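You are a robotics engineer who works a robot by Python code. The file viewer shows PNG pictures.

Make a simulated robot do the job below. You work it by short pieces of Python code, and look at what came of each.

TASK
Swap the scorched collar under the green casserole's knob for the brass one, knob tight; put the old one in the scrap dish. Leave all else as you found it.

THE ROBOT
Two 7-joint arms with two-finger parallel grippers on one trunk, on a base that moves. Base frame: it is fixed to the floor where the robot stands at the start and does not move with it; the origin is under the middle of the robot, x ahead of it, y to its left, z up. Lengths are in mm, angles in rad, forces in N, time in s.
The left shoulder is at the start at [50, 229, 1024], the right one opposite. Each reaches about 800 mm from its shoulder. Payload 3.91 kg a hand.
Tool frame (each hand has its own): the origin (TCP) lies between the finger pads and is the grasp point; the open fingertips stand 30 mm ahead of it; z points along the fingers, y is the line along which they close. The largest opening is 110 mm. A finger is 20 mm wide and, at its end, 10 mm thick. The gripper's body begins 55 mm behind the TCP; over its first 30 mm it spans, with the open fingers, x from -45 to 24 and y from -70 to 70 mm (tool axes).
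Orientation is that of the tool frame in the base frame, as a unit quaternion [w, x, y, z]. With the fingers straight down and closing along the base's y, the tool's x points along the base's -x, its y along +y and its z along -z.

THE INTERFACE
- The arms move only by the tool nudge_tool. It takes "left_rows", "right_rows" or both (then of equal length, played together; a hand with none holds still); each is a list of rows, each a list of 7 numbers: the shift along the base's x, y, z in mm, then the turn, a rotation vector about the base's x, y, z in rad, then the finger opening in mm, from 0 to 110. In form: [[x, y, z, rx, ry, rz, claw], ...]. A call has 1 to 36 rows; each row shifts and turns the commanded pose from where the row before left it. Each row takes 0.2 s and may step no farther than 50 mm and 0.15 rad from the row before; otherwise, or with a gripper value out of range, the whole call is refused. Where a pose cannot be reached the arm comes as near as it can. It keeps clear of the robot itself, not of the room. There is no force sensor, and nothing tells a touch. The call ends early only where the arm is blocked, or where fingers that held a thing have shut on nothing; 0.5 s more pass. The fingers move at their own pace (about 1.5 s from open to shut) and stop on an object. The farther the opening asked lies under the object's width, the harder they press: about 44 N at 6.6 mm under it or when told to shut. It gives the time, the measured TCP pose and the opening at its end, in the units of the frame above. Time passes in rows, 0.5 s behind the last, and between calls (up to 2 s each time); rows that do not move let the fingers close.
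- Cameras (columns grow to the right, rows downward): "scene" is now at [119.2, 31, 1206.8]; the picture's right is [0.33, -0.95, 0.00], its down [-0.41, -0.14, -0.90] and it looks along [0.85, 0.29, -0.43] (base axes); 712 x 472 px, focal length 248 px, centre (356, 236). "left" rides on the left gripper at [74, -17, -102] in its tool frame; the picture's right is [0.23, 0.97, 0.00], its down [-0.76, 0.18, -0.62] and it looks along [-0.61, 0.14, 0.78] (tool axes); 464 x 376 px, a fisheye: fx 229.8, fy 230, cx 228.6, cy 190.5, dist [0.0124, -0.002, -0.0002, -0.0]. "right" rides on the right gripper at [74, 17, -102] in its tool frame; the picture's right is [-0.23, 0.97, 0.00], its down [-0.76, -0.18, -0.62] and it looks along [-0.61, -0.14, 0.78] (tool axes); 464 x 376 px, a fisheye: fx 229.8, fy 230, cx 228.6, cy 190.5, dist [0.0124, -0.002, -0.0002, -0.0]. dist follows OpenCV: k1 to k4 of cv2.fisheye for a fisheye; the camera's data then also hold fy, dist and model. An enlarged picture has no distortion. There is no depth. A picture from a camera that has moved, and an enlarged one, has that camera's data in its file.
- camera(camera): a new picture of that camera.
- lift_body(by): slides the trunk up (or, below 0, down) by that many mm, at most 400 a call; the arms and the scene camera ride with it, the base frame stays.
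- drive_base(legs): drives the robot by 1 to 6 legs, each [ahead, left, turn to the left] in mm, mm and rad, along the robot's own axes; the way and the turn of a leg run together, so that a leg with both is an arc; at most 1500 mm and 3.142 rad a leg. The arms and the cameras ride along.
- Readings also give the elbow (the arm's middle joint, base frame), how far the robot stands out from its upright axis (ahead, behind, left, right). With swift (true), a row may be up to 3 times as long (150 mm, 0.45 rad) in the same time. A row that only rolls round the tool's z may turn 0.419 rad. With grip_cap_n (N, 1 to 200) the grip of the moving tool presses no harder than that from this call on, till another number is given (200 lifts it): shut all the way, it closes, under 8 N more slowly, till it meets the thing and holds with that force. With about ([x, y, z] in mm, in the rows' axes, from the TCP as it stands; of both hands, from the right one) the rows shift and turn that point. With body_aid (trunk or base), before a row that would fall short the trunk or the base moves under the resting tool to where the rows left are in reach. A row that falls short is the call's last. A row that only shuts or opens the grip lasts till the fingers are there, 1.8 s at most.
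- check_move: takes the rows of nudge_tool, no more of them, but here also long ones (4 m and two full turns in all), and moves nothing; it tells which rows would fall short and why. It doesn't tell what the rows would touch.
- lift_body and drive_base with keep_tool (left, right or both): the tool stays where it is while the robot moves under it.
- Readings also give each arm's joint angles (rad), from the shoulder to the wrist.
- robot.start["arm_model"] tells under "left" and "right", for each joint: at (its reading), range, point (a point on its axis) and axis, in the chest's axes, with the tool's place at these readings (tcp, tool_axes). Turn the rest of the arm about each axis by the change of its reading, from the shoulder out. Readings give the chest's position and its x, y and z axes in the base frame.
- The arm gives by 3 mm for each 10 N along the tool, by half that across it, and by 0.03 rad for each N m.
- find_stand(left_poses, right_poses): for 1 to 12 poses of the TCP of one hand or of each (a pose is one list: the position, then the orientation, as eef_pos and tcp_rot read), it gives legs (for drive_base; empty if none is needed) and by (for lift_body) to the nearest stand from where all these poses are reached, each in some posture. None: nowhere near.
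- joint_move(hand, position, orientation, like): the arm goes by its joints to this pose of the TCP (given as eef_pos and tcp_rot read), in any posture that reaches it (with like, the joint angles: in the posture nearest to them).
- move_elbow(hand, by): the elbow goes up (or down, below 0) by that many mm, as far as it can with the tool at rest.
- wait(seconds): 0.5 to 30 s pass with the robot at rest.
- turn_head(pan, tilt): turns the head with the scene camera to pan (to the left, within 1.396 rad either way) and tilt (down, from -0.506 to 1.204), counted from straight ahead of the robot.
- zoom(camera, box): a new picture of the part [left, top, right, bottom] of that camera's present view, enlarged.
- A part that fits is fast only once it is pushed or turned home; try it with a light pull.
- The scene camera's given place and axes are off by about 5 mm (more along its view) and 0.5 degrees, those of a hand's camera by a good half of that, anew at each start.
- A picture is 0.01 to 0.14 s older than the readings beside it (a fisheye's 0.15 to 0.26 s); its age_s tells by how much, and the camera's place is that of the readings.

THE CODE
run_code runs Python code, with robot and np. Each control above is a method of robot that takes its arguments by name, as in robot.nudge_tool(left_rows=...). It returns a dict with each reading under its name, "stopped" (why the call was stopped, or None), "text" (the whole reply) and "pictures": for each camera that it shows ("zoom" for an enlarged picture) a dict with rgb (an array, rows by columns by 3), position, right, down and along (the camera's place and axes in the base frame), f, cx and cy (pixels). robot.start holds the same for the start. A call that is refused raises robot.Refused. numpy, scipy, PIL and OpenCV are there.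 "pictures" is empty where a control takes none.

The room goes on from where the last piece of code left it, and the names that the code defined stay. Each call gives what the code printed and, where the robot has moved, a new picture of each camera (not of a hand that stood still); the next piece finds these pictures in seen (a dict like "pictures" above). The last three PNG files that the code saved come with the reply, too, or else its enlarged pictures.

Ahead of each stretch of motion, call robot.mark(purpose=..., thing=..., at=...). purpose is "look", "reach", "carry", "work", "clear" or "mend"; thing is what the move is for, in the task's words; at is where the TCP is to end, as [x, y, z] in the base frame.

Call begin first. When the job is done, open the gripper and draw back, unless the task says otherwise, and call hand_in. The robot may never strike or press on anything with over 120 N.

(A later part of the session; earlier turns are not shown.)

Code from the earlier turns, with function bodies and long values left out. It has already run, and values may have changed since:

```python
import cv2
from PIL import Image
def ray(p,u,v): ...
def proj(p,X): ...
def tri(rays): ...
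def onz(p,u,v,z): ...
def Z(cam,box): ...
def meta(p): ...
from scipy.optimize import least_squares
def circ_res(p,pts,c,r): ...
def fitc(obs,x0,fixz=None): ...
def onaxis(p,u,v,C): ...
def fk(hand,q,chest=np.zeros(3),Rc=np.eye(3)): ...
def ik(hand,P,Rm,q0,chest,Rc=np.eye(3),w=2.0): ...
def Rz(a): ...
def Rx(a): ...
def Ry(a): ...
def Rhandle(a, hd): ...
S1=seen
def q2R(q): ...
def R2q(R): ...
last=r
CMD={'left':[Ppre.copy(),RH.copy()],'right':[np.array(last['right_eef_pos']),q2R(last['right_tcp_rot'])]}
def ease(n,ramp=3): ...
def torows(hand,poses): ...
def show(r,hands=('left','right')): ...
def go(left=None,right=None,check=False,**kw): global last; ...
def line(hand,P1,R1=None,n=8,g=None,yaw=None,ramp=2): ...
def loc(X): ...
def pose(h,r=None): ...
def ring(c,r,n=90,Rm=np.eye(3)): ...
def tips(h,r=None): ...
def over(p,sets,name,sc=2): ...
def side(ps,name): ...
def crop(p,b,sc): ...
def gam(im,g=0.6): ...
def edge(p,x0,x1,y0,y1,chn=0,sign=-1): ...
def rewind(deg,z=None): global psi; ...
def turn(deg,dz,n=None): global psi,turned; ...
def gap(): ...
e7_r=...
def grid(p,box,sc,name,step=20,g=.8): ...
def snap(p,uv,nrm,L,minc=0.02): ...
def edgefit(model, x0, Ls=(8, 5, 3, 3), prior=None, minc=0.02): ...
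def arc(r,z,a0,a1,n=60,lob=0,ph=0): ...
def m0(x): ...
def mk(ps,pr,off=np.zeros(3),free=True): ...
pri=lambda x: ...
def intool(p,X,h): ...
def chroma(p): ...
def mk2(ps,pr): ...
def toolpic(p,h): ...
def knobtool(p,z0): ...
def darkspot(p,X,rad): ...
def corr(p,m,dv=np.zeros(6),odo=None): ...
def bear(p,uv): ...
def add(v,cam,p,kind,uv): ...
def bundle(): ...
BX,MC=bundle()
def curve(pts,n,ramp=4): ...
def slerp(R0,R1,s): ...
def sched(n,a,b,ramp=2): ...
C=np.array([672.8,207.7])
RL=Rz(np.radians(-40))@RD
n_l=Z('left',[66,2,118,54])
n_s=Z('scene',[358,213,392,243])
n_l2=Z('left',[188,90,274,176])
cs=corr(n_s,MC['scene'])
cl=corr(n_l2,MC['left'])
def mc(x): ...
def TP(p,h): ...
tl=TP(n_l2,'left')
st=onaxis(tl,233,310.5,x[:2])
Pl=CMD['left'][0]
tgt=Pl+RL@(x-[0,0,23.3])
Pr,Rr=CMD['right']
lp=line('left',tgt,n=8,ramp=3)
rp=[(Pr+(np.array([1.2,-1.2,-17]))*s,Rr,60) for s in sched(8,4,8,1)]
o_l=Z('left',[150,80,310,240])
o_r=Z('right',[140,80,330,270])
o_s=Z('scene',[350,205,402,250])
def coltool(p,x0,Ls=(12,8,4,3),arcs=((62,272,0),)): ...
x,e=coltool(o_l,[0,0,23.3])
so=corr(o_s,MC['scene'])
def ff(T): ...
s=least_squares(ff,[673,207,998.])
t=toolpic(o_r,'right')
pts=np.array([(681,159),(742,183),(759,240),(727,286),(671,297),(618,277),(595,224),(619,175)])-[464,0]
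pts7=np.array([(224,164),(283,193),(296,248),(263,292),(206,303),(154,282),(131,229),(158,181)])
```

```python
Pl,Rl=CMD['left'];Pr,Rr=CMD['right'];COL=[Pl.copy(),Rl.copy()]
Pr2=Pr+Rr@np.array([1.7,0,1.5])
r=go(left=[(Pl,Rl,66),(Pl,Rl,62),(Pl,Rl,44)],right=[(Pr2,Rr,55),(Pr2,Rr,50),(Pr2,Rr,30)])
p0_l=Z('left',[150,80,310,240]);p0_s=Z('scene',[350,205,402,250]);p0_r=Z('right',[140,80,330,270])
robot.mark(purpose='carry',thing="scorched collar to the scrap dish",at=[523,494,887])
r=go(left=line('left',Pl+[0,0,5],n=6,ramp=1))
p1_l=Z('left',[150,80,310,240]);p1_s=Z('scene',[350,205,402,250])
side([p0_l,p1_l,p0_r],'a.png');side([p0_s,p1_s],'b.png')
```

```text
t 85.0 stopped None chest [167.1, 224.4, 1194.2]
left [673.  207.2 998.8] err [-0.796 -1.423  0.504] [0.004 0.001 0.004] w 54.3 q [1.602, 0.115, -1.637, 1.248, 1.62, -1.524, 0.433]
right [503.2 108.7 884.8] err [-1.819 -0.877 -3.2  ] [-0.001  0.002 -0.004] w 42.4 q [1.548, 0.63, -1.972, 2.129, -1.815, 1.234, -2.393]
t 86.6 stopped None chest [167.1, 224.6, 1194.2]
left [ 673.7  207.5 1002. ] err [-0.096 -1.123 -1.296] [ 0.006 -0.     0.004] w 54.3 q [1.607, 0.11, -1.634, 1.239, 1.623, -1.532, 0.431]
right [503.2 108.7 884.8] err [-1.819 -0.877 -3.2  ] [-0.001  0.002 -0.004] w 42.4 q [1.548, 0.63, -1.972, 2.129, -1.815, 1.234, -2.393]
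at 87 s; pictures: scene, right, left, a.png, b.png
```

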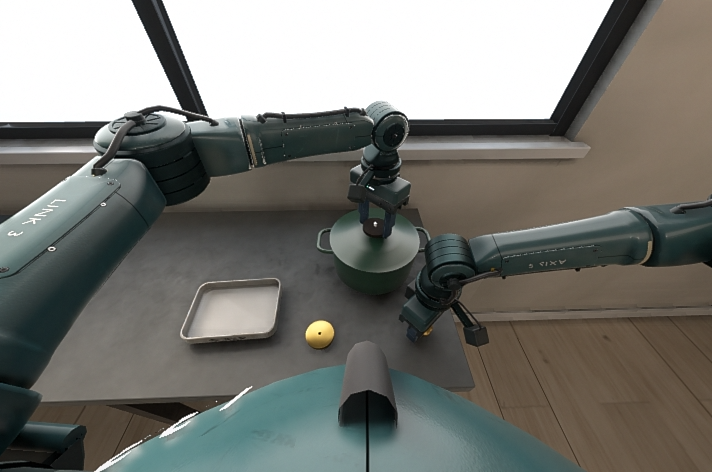

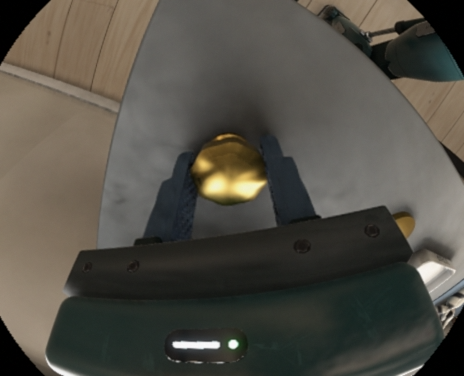

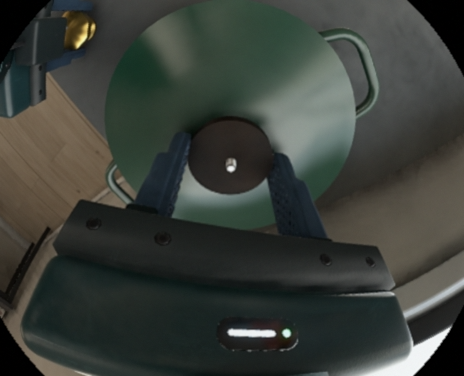

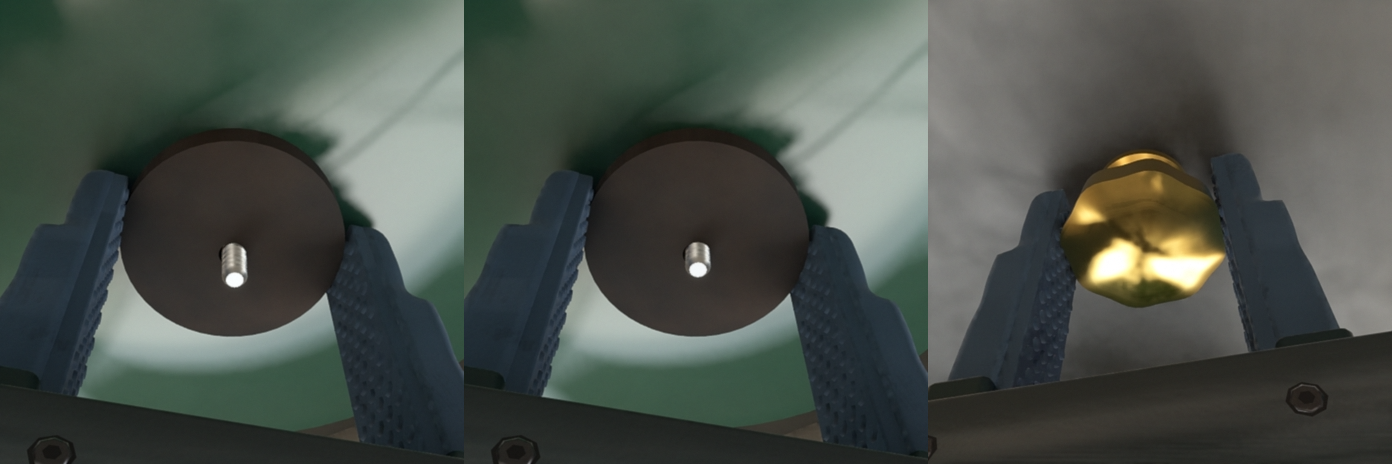

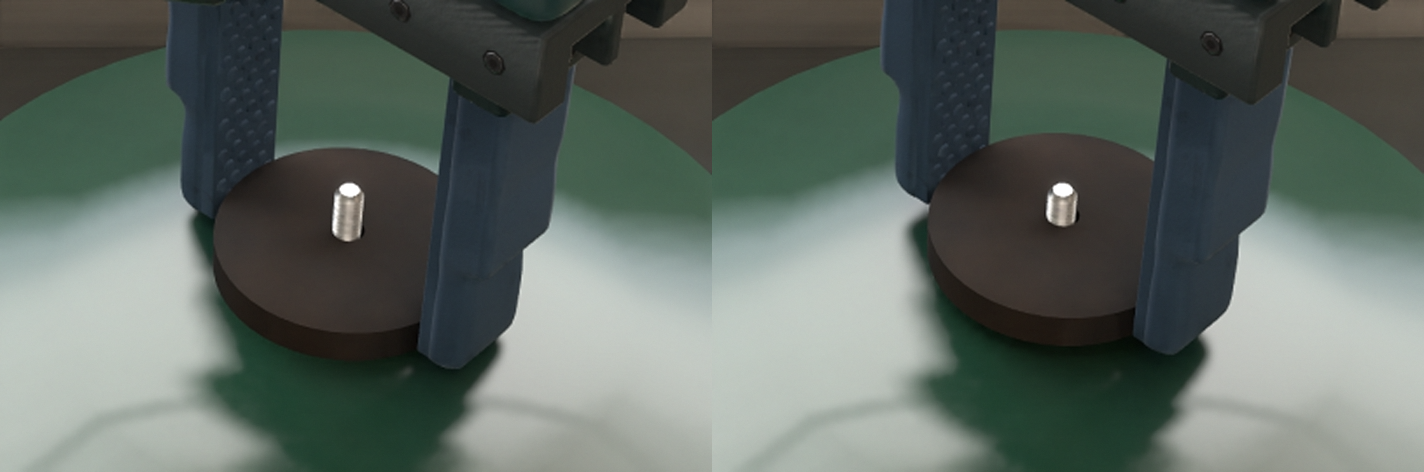

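```python
AH=((125,245,0),(-50,50,7.9),(55,75,0),(-85,-70,0))
def colslip(p): return edge(p,228,238,300,360,1,1)
print(colslip(p0_l),colslip(p1_l))
r=go(left=line('left',CMD['left'][0]+[0.2,0.6,12],n=8,ramp=1))
p2_l=Z('left',[150,80,310,240]);p2_s=Z('scene',[350,205,402,250]);print(colslip(p2_l))
p3_l,p3_s=p2_l,p2_s
if abs(colslip(p2_l)-colslip(p0_l))<2 and last['left_eef_pos'][2]>CMD['left'][0][2]-3:
    r=go(left=line('left',CMD['left'][0]+[0,0,9],n=6,ramp=1))
    p3_l=Z('left',[150,80,310,240]);p3_s=Z('scene',[350,205,402,250]);print(colslip(p3_l))
side([p0_l,p2_l,p3_l],'a.png');side([p2_s,p3_s],'b.png')
```

```text
335.97026169706584 335.98206474190727
t 88.3 stopped None chest [167.1, 224.4, 1194.2]
left [ 673.1  207.6 1015.7] err [-0.896 -1.623  0.404] [0.004 0.001 0.004] w 54.3 q [1.623, 0.113, -1.616, 1.243, 1.632, -1.552, 0.429]
right [503.2 108.6 884.8] err [-1.819 -0.977 -3.2  ] [-0.001  0.002 -0.004] w 42.4 q [1.548, 0.63, -1.972, 2.129, -1.815, 1.234, -2.393]
336.06091370558374
t 89.8 stopped None chest [167.1, 224.4, 1194.2]
left [ 671.9  207.  1025.3] err [-2.096 -2.223  1.004] [0.004 0.001 0.004] w 54.3 q [1.637, 0.113, -1.606, 1.239, 1.641, -1.567, 0.428]
right [503.2 108.6 884.8] err [-1.819 -0.977 -3.2  ] [-0.001  0.002 -0.004] w 42.4 q [1.548, 0.63, -1.972, 2.129, -1.815, 1.234, -2.393]
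336.15686274509807
at 90 s; pictures: scene, left, a.png, b.png
```

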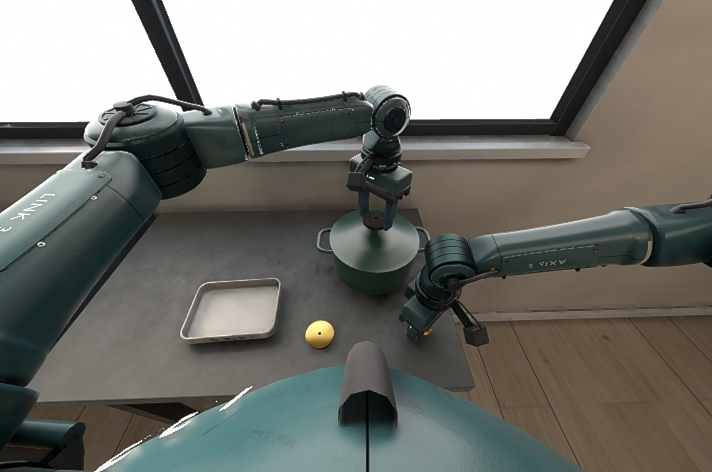

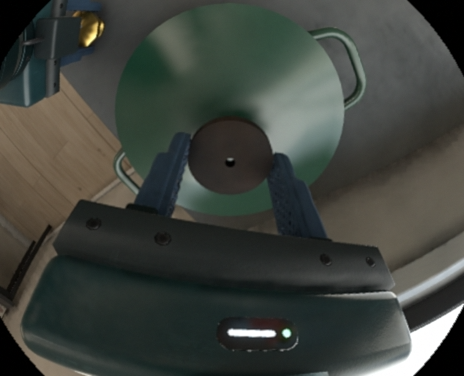

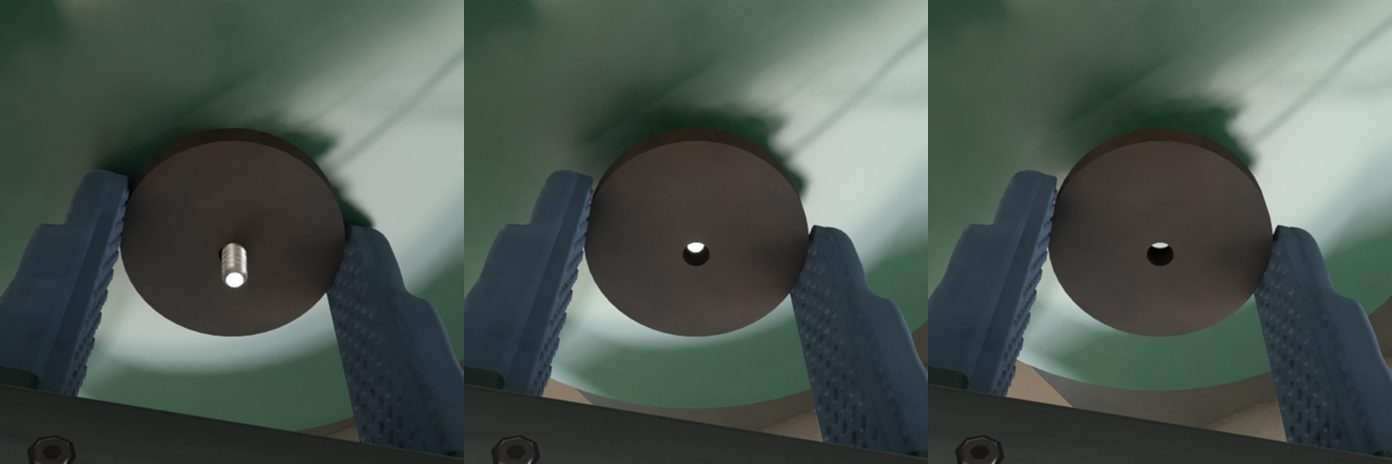

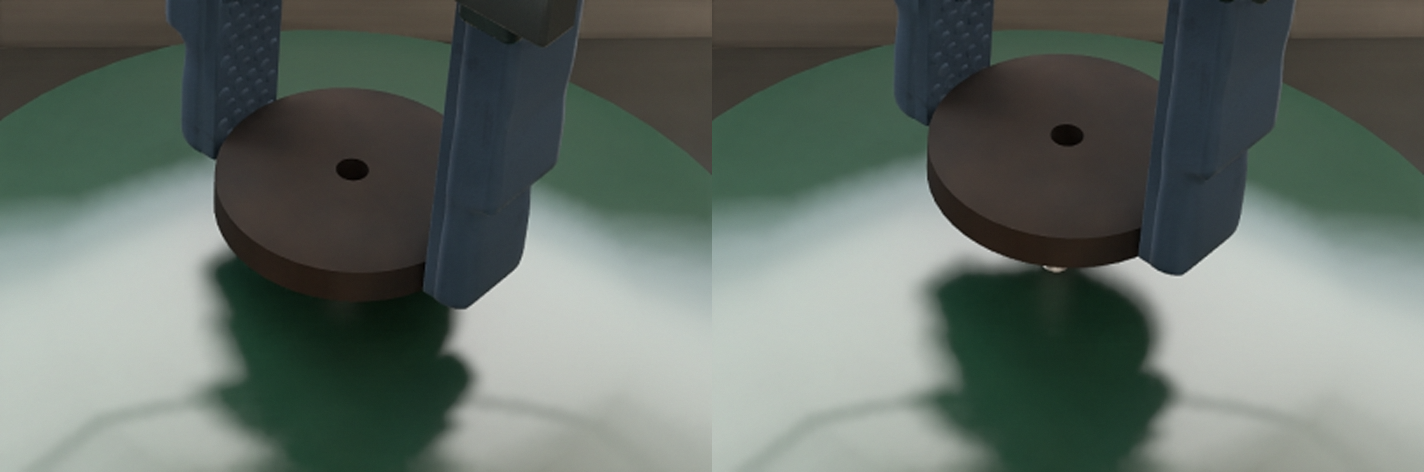

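```python
UP=CMD['left'][0].copy()
s1=corr(S1['scene'],MC['scene']);l1=corr(S1['left'],MC['left']);r1=corr(S1['right'],MC['right'])
D=[]
for a,b,c in [((273,335),(152,35),(301,10)),((279,280),(152,87),(315,57)),((202,284),(229,90),(373,45)),((182,338),(234,37),(361,0))]:
    X,e=tri([ray(s1,*a),ray(l1,*b),ray(r1,*c)]);D.append(X);print(X,e)
D=np.mean(D,0);print(D)
assert np.linalg.norm(D[:2]-[522,495])<10
P=CMD['left'][0]
lp=[(p,RL,44) for p in curve([P,P+[0,0,14],[610,330,1035],[D[0],D[1],990],[D[0],D[1],925],[D[0],D[1],886]],20,6)]
robot.mark(purpose='carry',thing="scorched collar to the scrap dish",at=[D[0],D[1],886])
r=go(left=lp)
q_l=Z('left',[150,80,310,240]);print(colslip(q_l));q_s=Z('scene',[350,205,402,250]);q_s2=Z('scene',[175,265,295,355])
```

```text
[473.582 402.181 866.91 ] [4.39, 3.02, 4.69]
[591.246 419.621 877.271] [1.26, 1.03, 1.92]
[567.452 587.233 878.135] [0.97, 1.75, 1.04]
[450.96  569.83  870.611] [1.37, 0.63, 1.82]
[520.81  494.716 873.232]
t 94.3 stopped None chest [164.8, 224.2, 1193.7]
left [519.8 493.5 887.6] err [-1.01  -1.216  1.6  ] [0.001 0.002 0.   ] w 54.3 q [1.445, 1.145, -1.848, 2.136, 1.309, -1.272, 0.34]
right [503.  108.5 884.8] err [-2.019 -1.077 -3.2  ] [-0.     0.    -0.004] w 42.4 q [1.55, 0.63, -1.97, 2.129, -1.813, 1.234, -2.393]
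335.96592489568843
at 94 s; pictures: scene, left, 123_zoom.png, 124_zoom.png, 125_zoom.png
```

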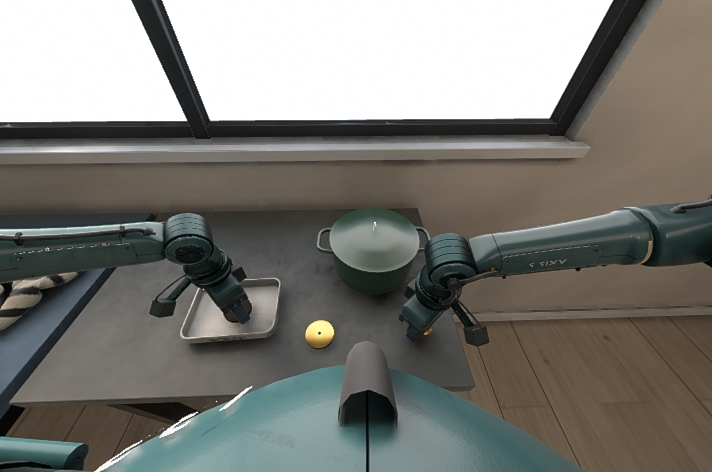

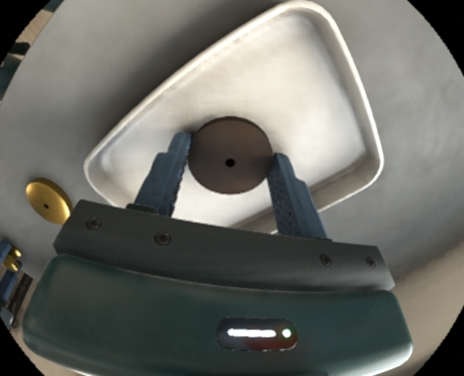

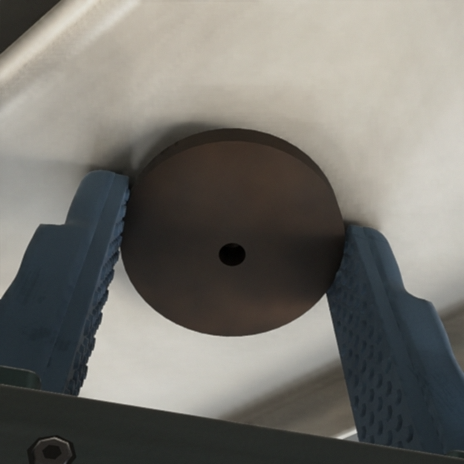

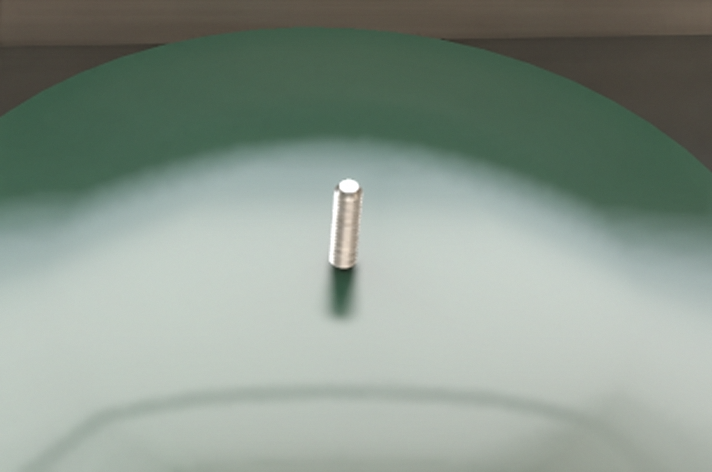

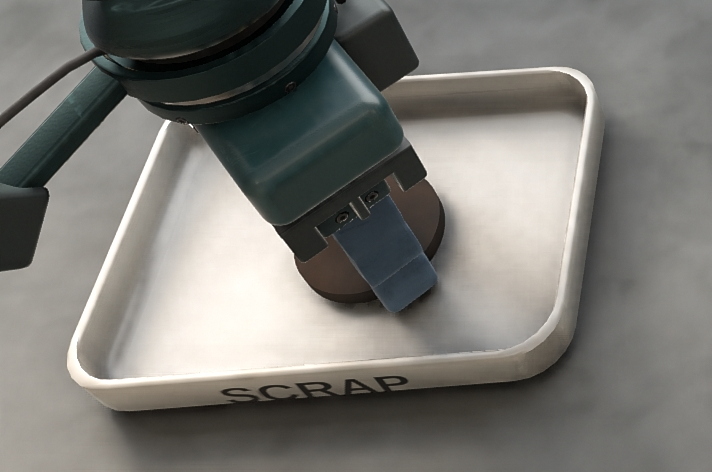

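```python
P=CMD['left'][0]
robot.mark(purpose='clear',thing="scorched collar in the scrap dish",at=P.tolist())
r=go(left=[(P,RL,72)])
q1_l=Z('left',[150,80,310,240]);print(coltool(q1_l,[0,0,25]))
robot.mark(purpose='reach',thing="brass collar",at=[481,311,882])
r=go(left=[(p,RL,72) for p in curve([P,P+[0,0,45],[500,400,945],[481.8,311.8,935],[481.8,311.8,902]],14,4)])
s_l=Z('left',[150,70,310,230]);print(coltool(s_l,[0,0,45],Ls=(20,12,6,3)))
```

```text
t 94.8 stopped None chest [165.1, 224.4, 1193.7]
left [520.  492.5 885.8] err [-0.81  -2.216 -0.2  ] [0.001 0.002 0.   ] w 72.6 q [1.443, 1.143, -1.85, 2.135, 1.306, -1.271, 0.342]
right [503.1 108.5 884.8] err [-1.919 -1.077 -3.2  ] [-0.001  0.002 -0.004] w 42.4 q [1.55, 0.63, -1.97, 2.131, -1.813, 1.234, -2.395]
(array([-0.827, -0.033, 23.175]), 0.057105501851345816)
t 98.0 stopped None chest [165.1, 224.4, 1193.6]
left [480.2 311.3 902.3] err [-1.6 -0.5  0.3] [0.    0.    0.004] w 72.6 q [1.415, 0.576, -1.785, 2.18, 1.29, -1.405, 0.944]
right [503.2 108.6 884.8] err [-1.819 -0.977 -3.2  ] [-0.001  0.002 -0.004] w 42.4 q [1.55, 0.63, -1.97, 2.131, -1.813, 1.234, -2.395]
(array([-1.022, -1.047, 46.098]), 0.04961015565253348)
at 98 s; pictures: scene, left, a.png
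```

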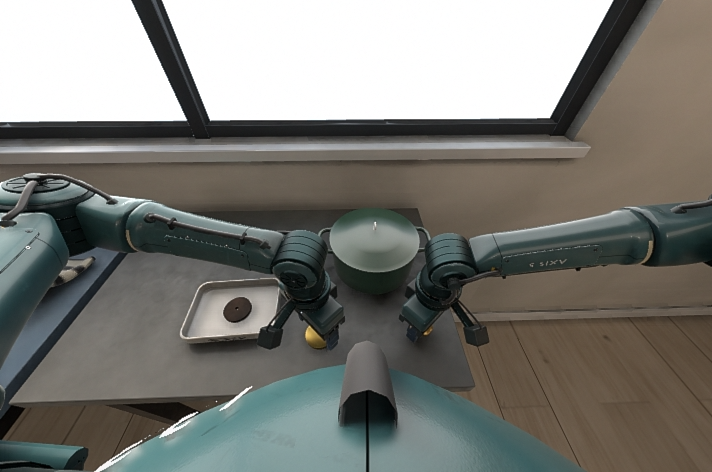

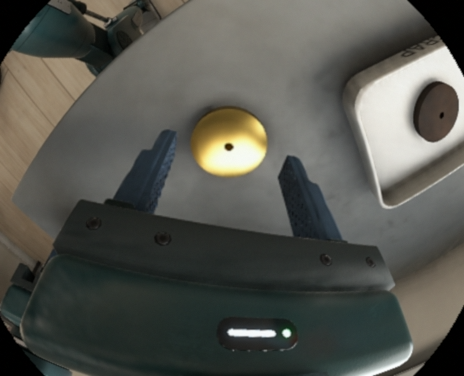

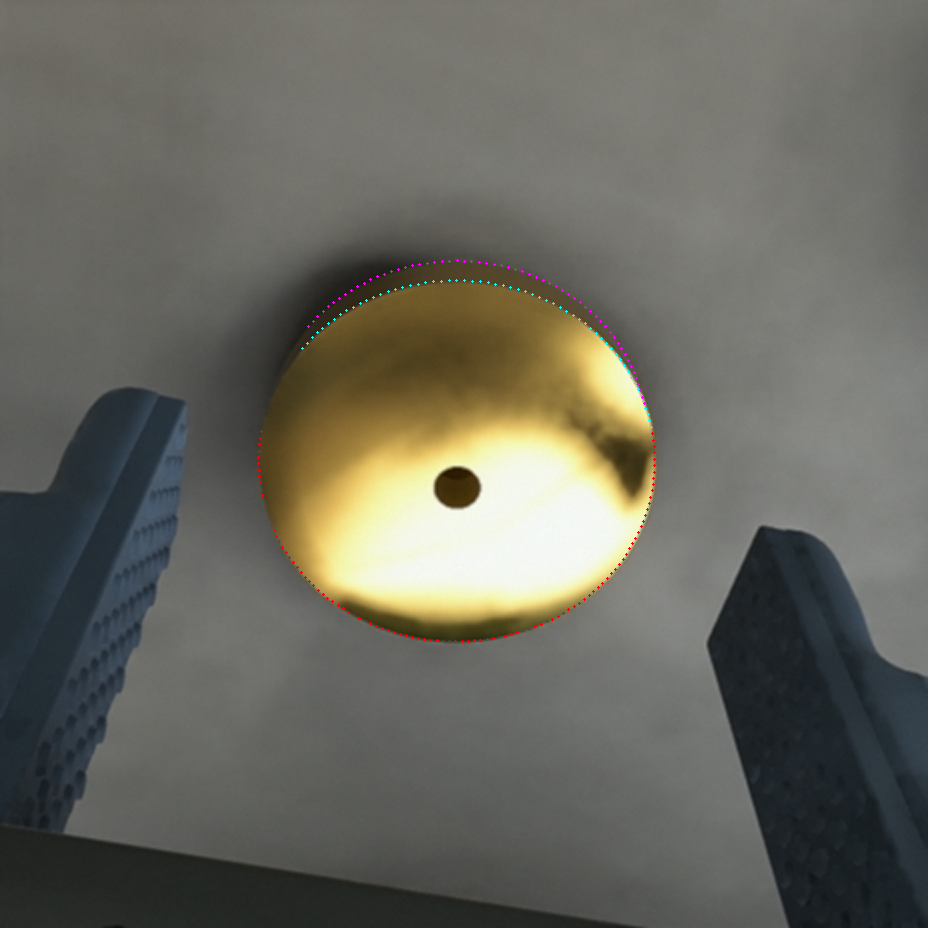

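```python
P=CMD['left'][0]+RL@np.array([-0.7,-1.0,20.1])
r=go(left=line('left',P,n=4,ramp=1,g=66)+[(P,RL,66),(P,RL,44)])
t_l=Z('left',[150,80,310,240]);side([p3_l,t_l],'b.png')
def hole(p,u0,v0,rad=20):
    im=p['rgb'][v0-rad:v0+rad,u0-rad:u0+rad].astype(float)[...,1];bg=np.percentile(im,70);lo=np.percentile(im,10)
    m=im<(bg+lo)/2;yy,xx=np.nonzero(m);return np.array([xx.mean()+u0-rad,yy.mean()+v0-rad]),m.sum()
print(hole(q_l,232,254),hole(t_l,232,254),edge(t_l,228,238,300,360,0,-1))
```

```text
t 99.6 stopped None chest [165.1, 224.4, 1193.6]
left [480.5 309.1 881.6] err [-1.193 -1.484 -0.3  ] [0.001 0.002 0.002] w 55.0 q [1.374, 0.562, -1.813, 2.149, 1.237, -1.379, 0.942]
right [503.2 108.6 884.8] err [-1.819 -0.977 -3.2  ] [-0.001  0.002 -0.004] w 42.4 q [1.55, 0.63, -1.97, 2.129, -1.813, 1.234, -2.395]
(array([231.683, 254.104]), np.int64(473)) (array([232.268, 252.021]), np.int64(482)) 318.464238410596
at 100 s; pictures: scene, left, b.png
```

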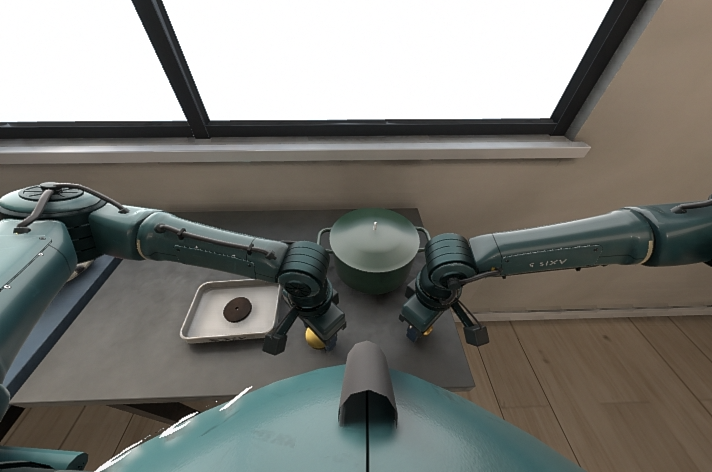

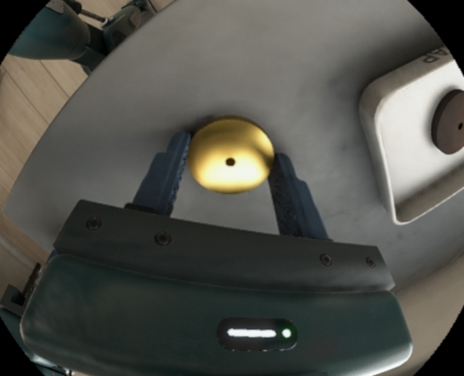

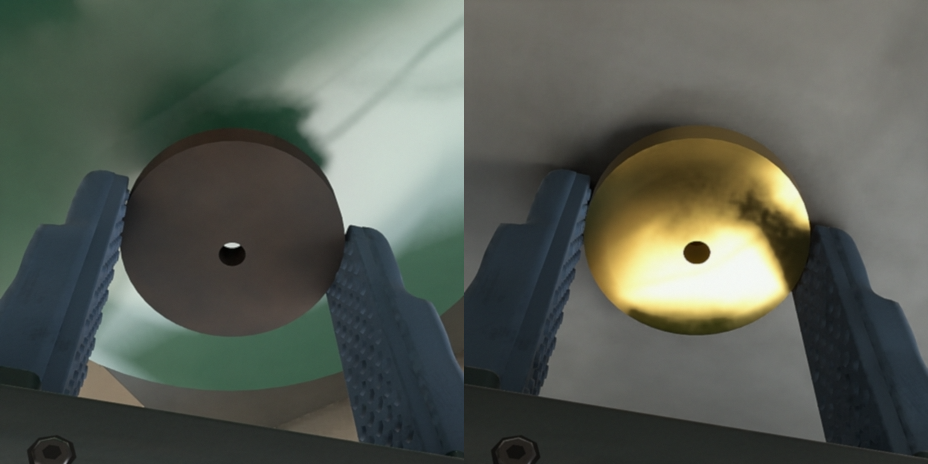

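```python
P=CMD['left'][0];T=UP+RL@np.array([-0.5,0,0])
robot.mark(purpose='carry',thing="brass collar onto the lid's stud",at=[T[0],T[1],998.3])
pp=curve([P,P+[0,0,70],[520,290,1045],T+[-25,12,22],T+[0,0,14],T],18,5)
print(np.round([[np.linalg.norm(p[:2]-C),p[2]-32] for p in pp]).T)
r=go(left=[(p,RL,44) for p in pp])
```

```text
[[ 217.  217.  216.  215.  211.  205.  195.  180.  159.  133.  107.   81.
    54.   32.   15.    4.    2.    2.]
 [ 854.  863.  876.  894.  916.  941.  966.  988. 1002. 1010. 1013. 1014.
  1013. 1013. 1011. 1005.  997.  992.]]
t 103.7 stopped None chest [165.1, 224.4, 1193.2]
left [ 673.4  208.9 1024.6] err [-0.979 -0.002  0.304] [-0.001 -0.002  0.004] w 55.0 q [1.616, 0.115, -1.571, 1.243, 1.613, -1.592, 0.429]
right [503.2 108.6 884.8] err [-1.819 -0.977 -3.2  ] [-0.001  0.002 -0.004] w 42.4 q [1.552, 0.63, -1.97, 2.131, -1.812, 1.236, -2.395]
at 104 s; pictures: scene, left
```

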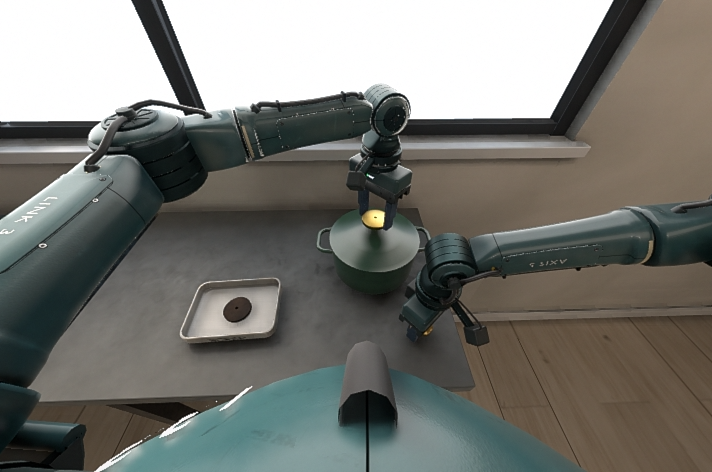

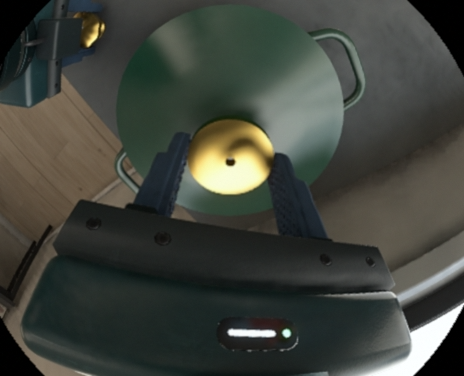

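```python
u_l=Z('left',[150,80,310,240]);u_s=Z('scene',[350,205,402,250]);u_l2=Z('left',[212,143,248,179])
side([p3_l,u_l,u_l2],'a.png');side([p3_s,u_s],'b.png')
print(hole(u_l,232,254));print(hole(p2_s,352,169,22),hole(p3_s,355,135,22),hole(u_s,355,135,22))
def shift(a,b,box):
    A=cv2.cvtColor(a['rgb'],cv2.COLOR_RGB2GRAY).astype(np.float32)[box[1]:box[3],box[0]:box[2]];Bm=cv2.cvtColor(b['rgb'],cv2.COLOR_RGB2GRAY).astype(np.float32)[box[1]:box[3],box[0]:box[2]]
    return cv2.findTransformECC(A,Bm,np.eye(2,3,dtype=np.float32),cv2.MOTION_TRANSLATION)[1][:,2]
REF=corr(q_s,MC['scene'])
def lidfit(p):
    c=dict(REF);c.pop('_g',None);c['rgb']=p['rgb'];c=chroma(c)
    x,e=edgefit(lambda x:[(c,np.array([x[0],x[1],947.9])+arc(100.9,0,a,b,40)) for a,b in((28,52),(-55,-42))],[672.8,207.7],Ls=(10,5,3))
    return x,proj(c,[x[0],x[1],988])[0]
for p in (q_s,p0_s,p1_s,p2_s,p3_s,u_s): print(lidfit(p))
```

```text
(array([232.291, 253.154]), np.int64(429))
(array([351.854, 169.102]), np.int64(560)) (array([354.513, 134.804]), np.int64(561)) (array([351.147, 130.344]), np.int64(558))
(array([672.79 , 208.521]), array([342.188, 184.851]))
(array([671.713, 208.459]), array([342.446, 188.416]))
(array([671.748, 208.285]), array([343.303, 188.335]))
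(array([671.708, 208.443]), array([342.527, 188.436]))
(array([671.684, 208.437]), array([342.556, 188.517]))
(array([673.683, 208.351]), array([343.052, 181.946]))
at 104 s; pictures: a.png, b.png
```

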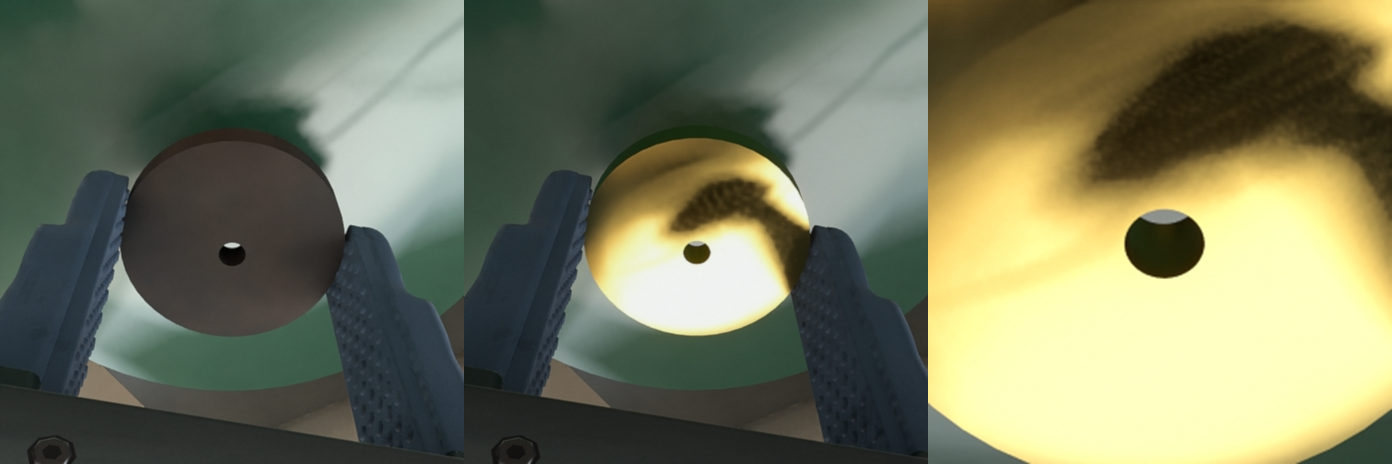

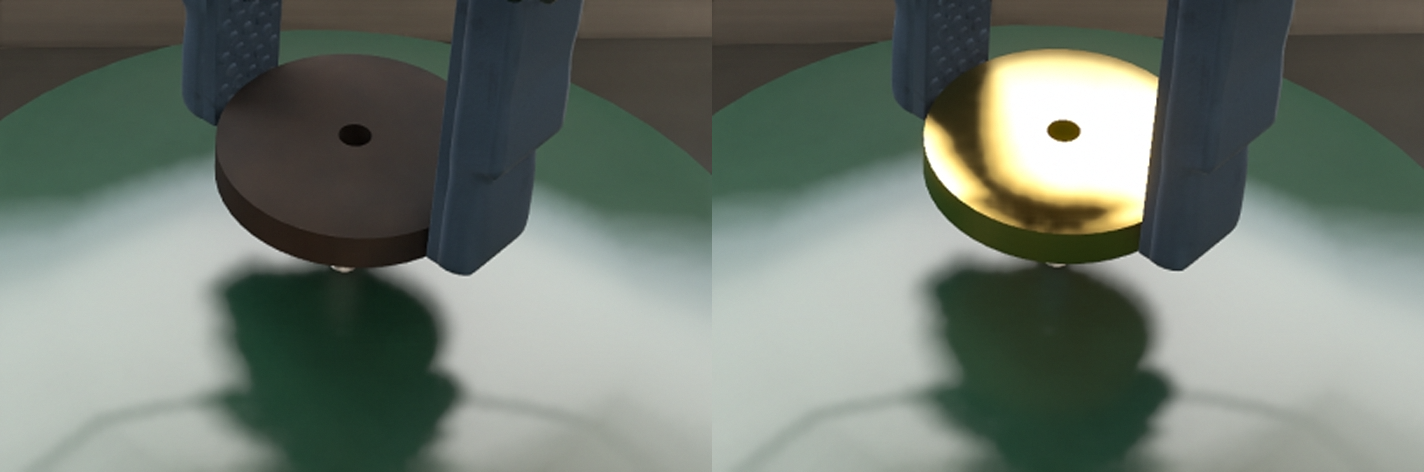

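```python
u_w=Z('left',[110,0,350,240]);t=TP(u_w,'left')
ml=lambda x:[(t,x[:3]+arc(100.9,0,a,b,60)) for a,b in ((-100,-35),(-35,35),(35,115),(165,195))]
xl,e=edgefit(ml,[0,0,78],Ls=(8,4,2));print(xl,e);over(t,[X for _,X in ml(xl)],'a.png')
tb=TP(u_l,'left');mb=lambda x:[(tb,x[:3]+arc(27.9,0,a,b,60)) for a,b in ((-75,60),(120,250))]
xb_,e=edgefit(mb,[0,0,24],Ls=(6,3,2));print(xb_,e);over(tb,[X for _,X in mb(xb_)],'b.png')
Rm=q2R(last['left_tcp_rot']);print('axis - collar (base)',Rm@(xl-xb_),RL@(xl-xb_))
for p in (p2_l,p3_l,u_l): print(edge(p,228,238,370,425,0,1),edge(p,228,238,370,425,1,-1))
```

```text
[-0.975 -0.336 77.07 ] 0.15743210389928533
[ 0.148 -0.22  23.31 ] 0.004040670495325953
axis - collar (base) [  0.89   -0.844 -53.758] [  0.786  -0.811 -53.76 ]
406.4 421.3953846153846
391.0903614457831 421.42011834319527
388.52777777777777 421.51937984496124
at 104 s; pictures: a.png, b.png
```

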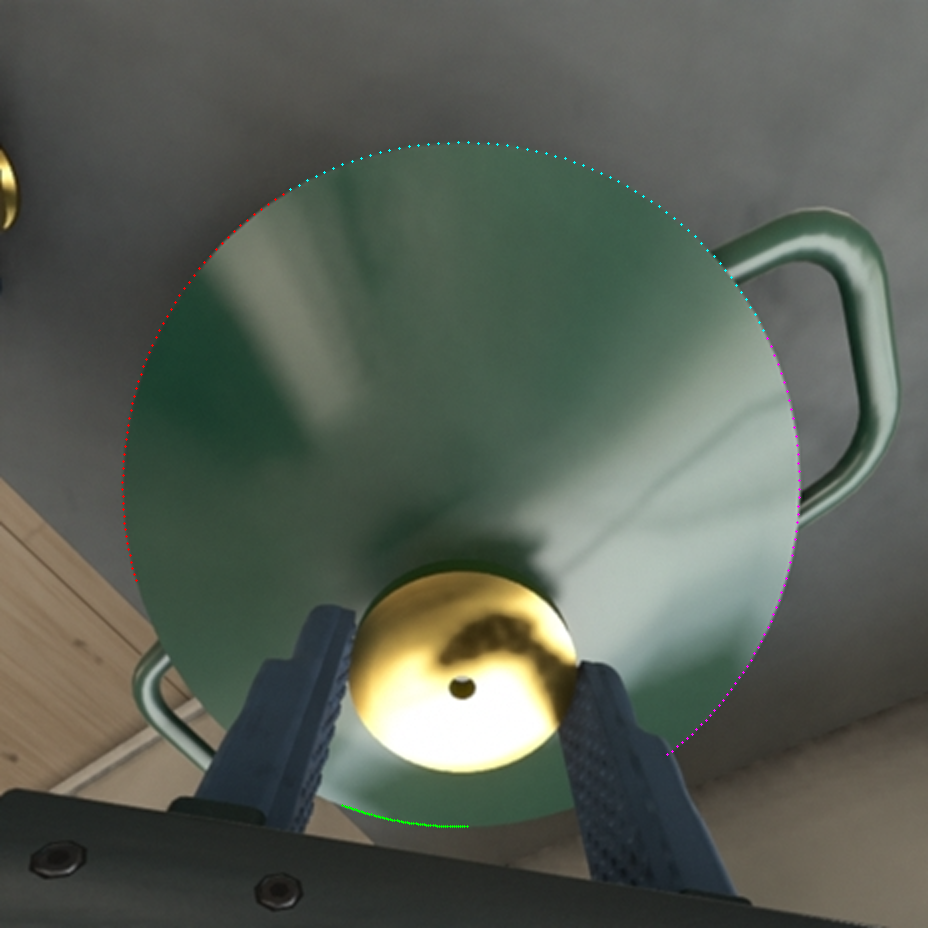

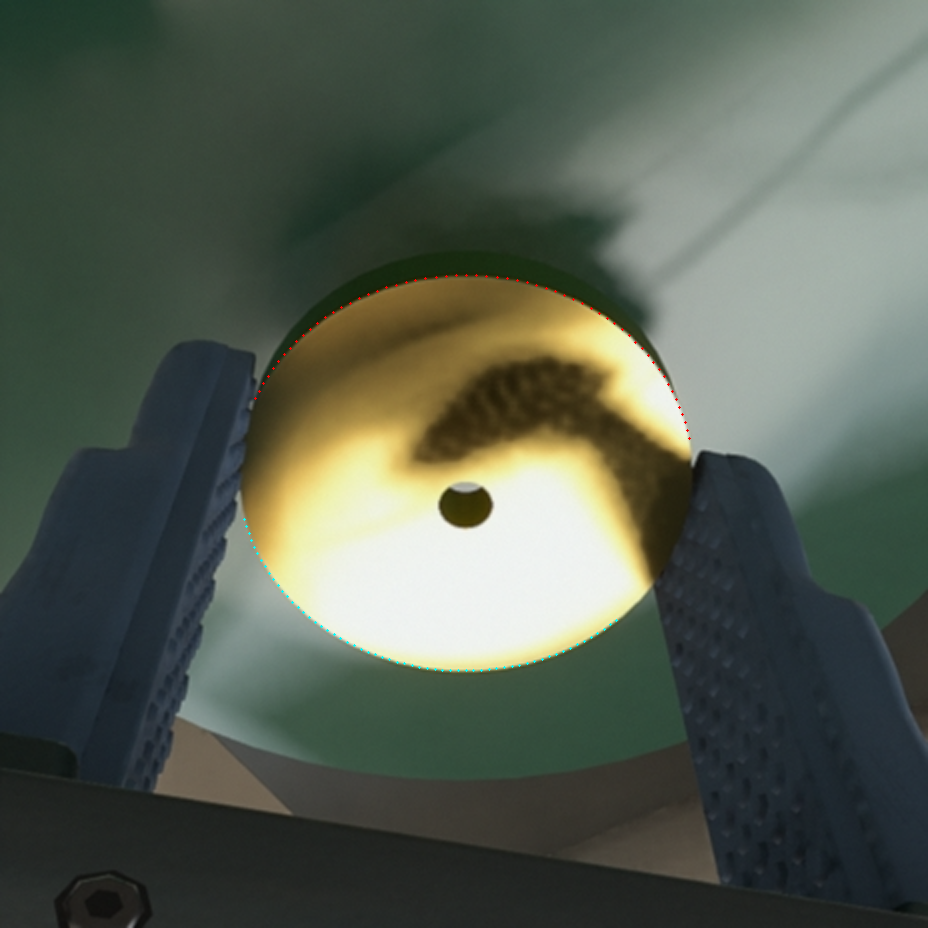

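```python
def colerr(zl):
    w=Z('left',[110,0,350,240]);l=Z('left',[150,80,310,240]);s=Z('scene',[350,205,402,250]);t=TP(w,'left');tb=TP(l,'left')
    xl,e=edgefit(lambda x:[(t,x[:3]+arc(100.9,0,a,b,60)) for a,b in ((-100,-35),(-35,35),(35,115),(165,195))],[0,0,zl],Ls=(8,4,2))
    xb_,e2=edgefit(lambda x:[(tb,x[:3]+arc(27.9,0,a,b,60)) for a,b in ((-75,60),(120,250))],[0,0,23.3],Ls=(6,3,2))
    d=RL@(xl-xb_);print('collar in tool',xb_,'axis-collar',d,round(e,2),round(e2,2));return d,l,s
P=CMD['left'][0]+[0.6,-0.7,0]
r=go(left=[(P+[0,0,-z],RL,44) for z in (1.5,3,4)])
d,v_l,v_s=colerr(73);v1_l,v1_s=v_l,v_s
if np.linalg.norm(d[:2])<0.8:
    P=CMD['left'][0]+[d[0]*.6,d[1]*.6,0]
    r=go(left=[(P+[0,0,-z],RL,44) for z in (1,2.2,3.5,5,6)])
    d,v1_l,v1_s=colerr(67)
side([p2_l,v_l,v1_l],'a.png');side([v_s,v1_s],'b.png')
```

```text
t 104.5 stopped None chest [165.2, 224.4, 1193.2]
left [ 675.3  208.6 1020. ] err [ 0.321  0.398 -0.296] [ 0.002 -0.001  0.004] w 55.0 q [1.609, 0.112, -1.573, 1.234, 1.606, -1.587, 0.426]
right [503.2 108.6 884.8] err [-1.819 -0.977 -3.2  ] [-0.001  0.002 -0.004] w 42.4 q [1.552, 0.63, -1.97, 2.131, -1.812, 1.236, -2.395]
collar in tool [ 0.148 -0.222 23.313] axis-collar [ -0.772   0.267 -50.17 ] 0.13 0.0
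at 105 s; pictures: scene, left, a.png, b.png
```

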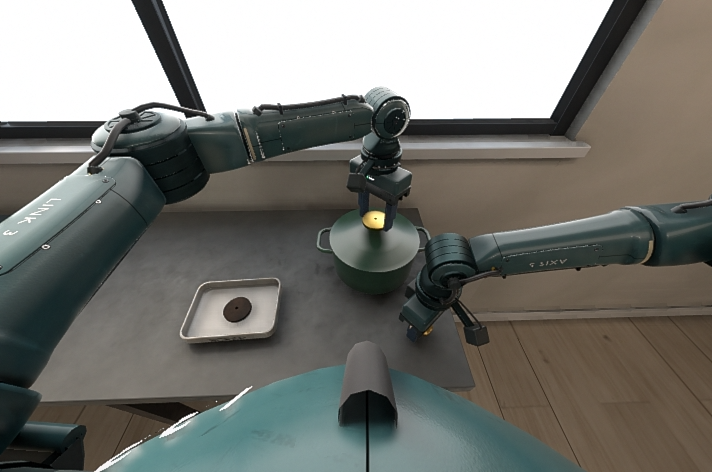

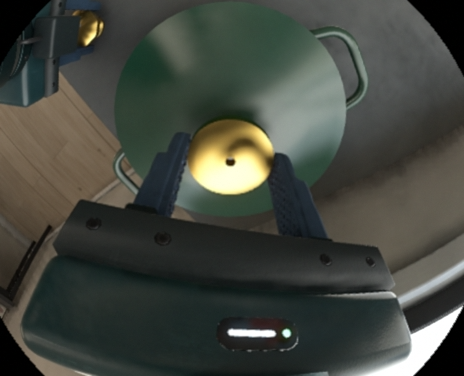

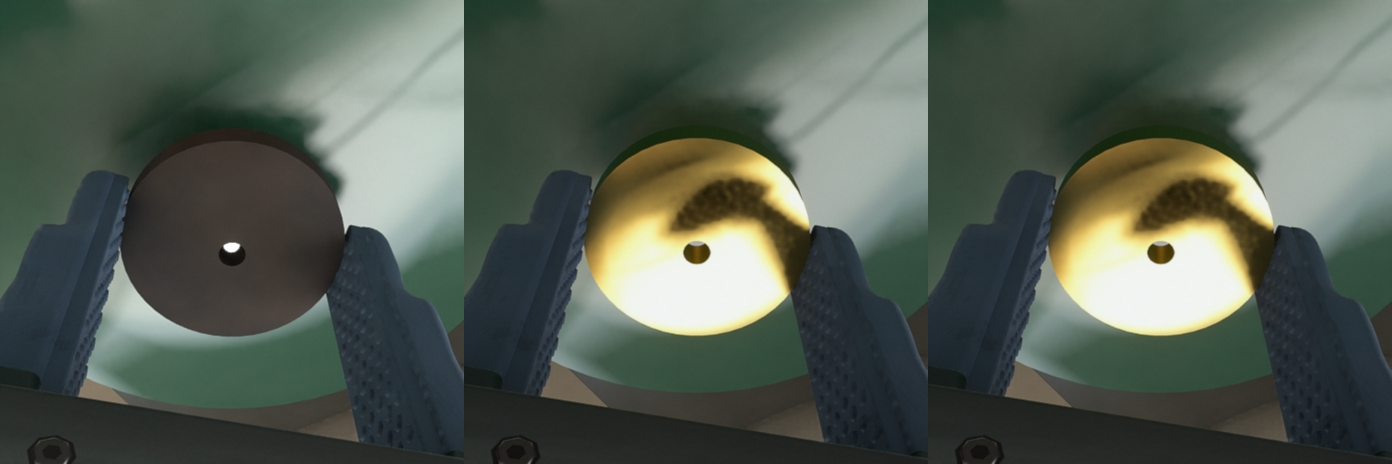

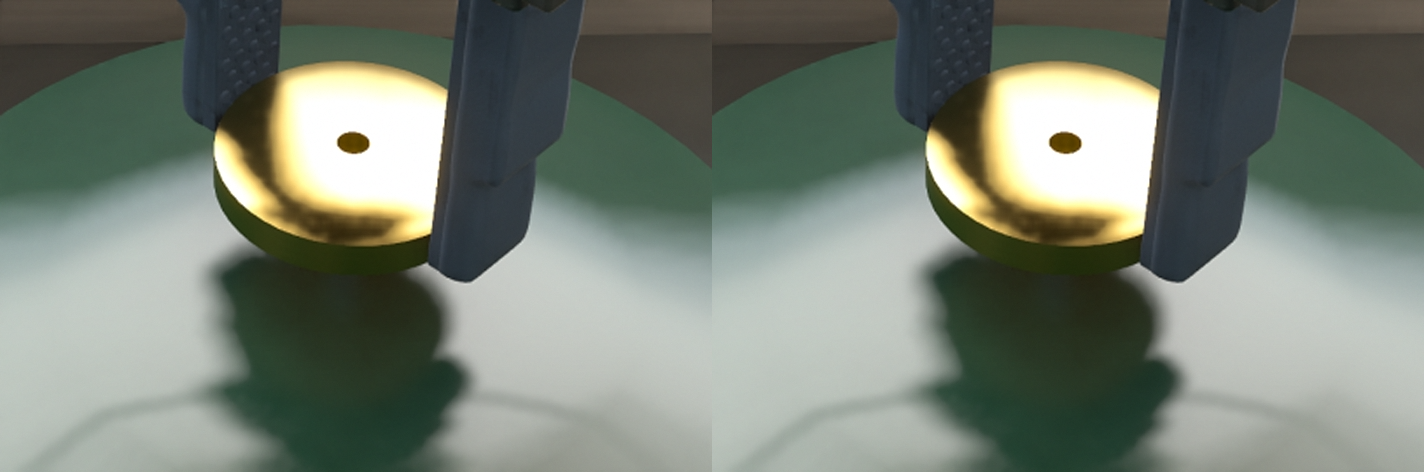

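```python
d,v_l,v_s=colerr(73)
P=CMD['left'][0]+[d[0]*.8,d[1]*.8,0]
r=go(left=[(P+[0,0,-z],RL,44) for z in (0.7,2,3.3,4.7,6)])
d,v1_l,v1_s=colerr(67)
side([p2_l,v_l,v1_l],'a.png');side([v_s,v1_s],'b.png')
```

```text
collar in tool [ 0.151 -0.225 23.308] axis-collar [ -0.772   0.262 -50.183] 0.14 0.0
t 106.0 stopped None chest [164.9, 224.6, 1193.2]
left [ 674.7  206.8 1014. ] err [ 0.339 -1.611 -0.296] [0.004 0.005 0.002] w 55.0 q [1.599, 0.108, -1.578, 1.232, 1.6, -1.581, 0.426]
right [503.2 108.7 884.8] err [-1.819 -0.877 -3.2  ] [-0.002 -0.001 -0.004] w 42.4 q [1.552, 0.63, -1.97, 2.131, -1.813, 1.236, -2.395]
collar in tool [ 0.129 -0.224 23.381] axis-collar [  0.34    0.191 -43.129] 0.14 0.0
at 106 s; pictures: scene, left, a.png, b.png
```

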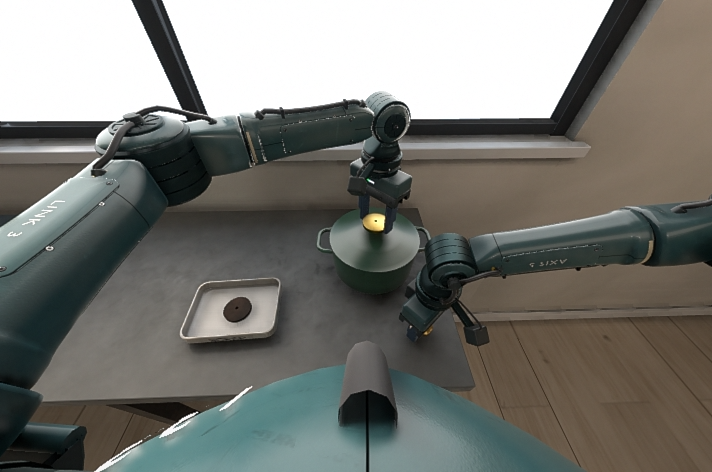

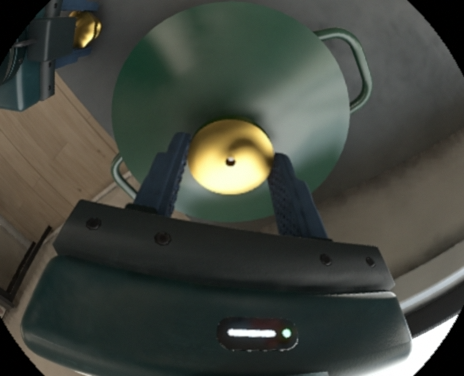

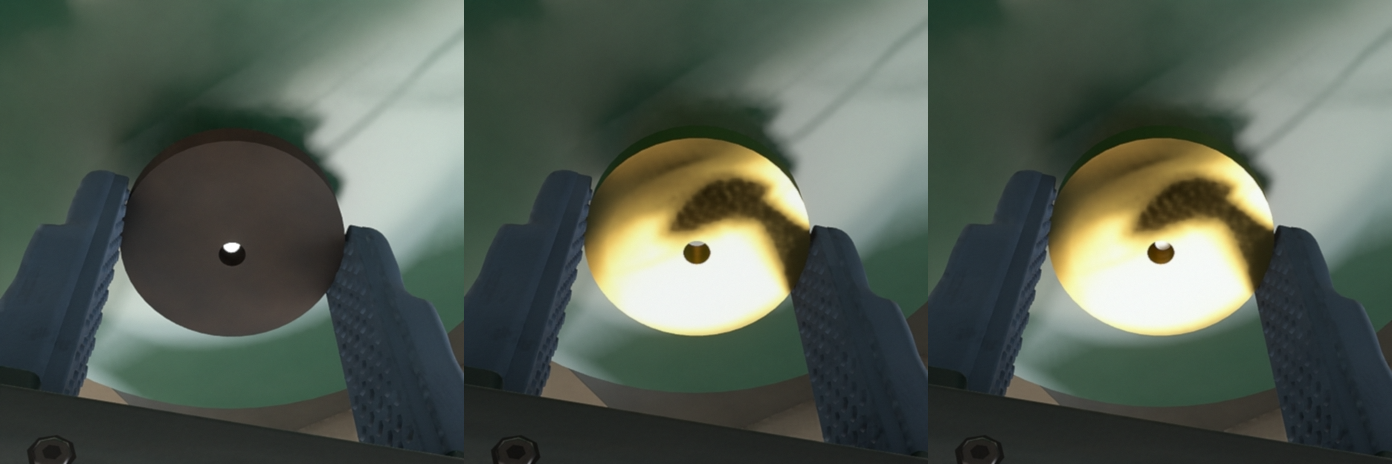

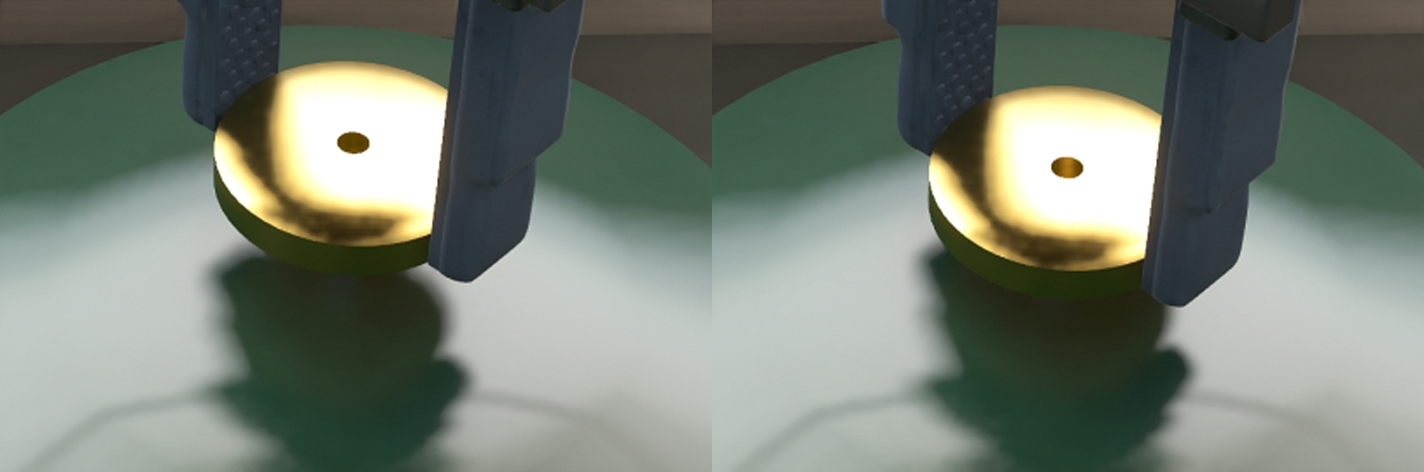

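```python
P=CMD['left'][0]+[0.2,0.6,0]
r=go(left=[(P+[0,0,-16.4*s],RL,44) for s in ease(9,1)])
d,w_l,w_s=colerr(50)
side([p0_l,w_l],'a.png');side([p0_s,w_s],'b.png')
```

```text
t 107.8 stopped None chest [165.8, 224.0, 1193.2]
left [673.5 207.5 998.4] err [-1.061 -1.511  0.504] [0.001 0.002 0.002] w 55.0 q [1.59, 0.112, -1.614, 1.237, 1.602, -1.539, 0.428]
right [503.3 108.6 884.8] err [-1.719 -0.977 -3.2  ] [-0.001  0.002 -0.004] w 42.4 q [1.552, 0.63, -1.97, 2.131, -1.812, 1.236, -2.395]
collar in tool [ 0.097 -0.217 23.527] axis-collar [ -0.46   -0.174 -29.33 ] 0.0 0.06
at 108 s; pictures: scene, left, a.png, b.png
```

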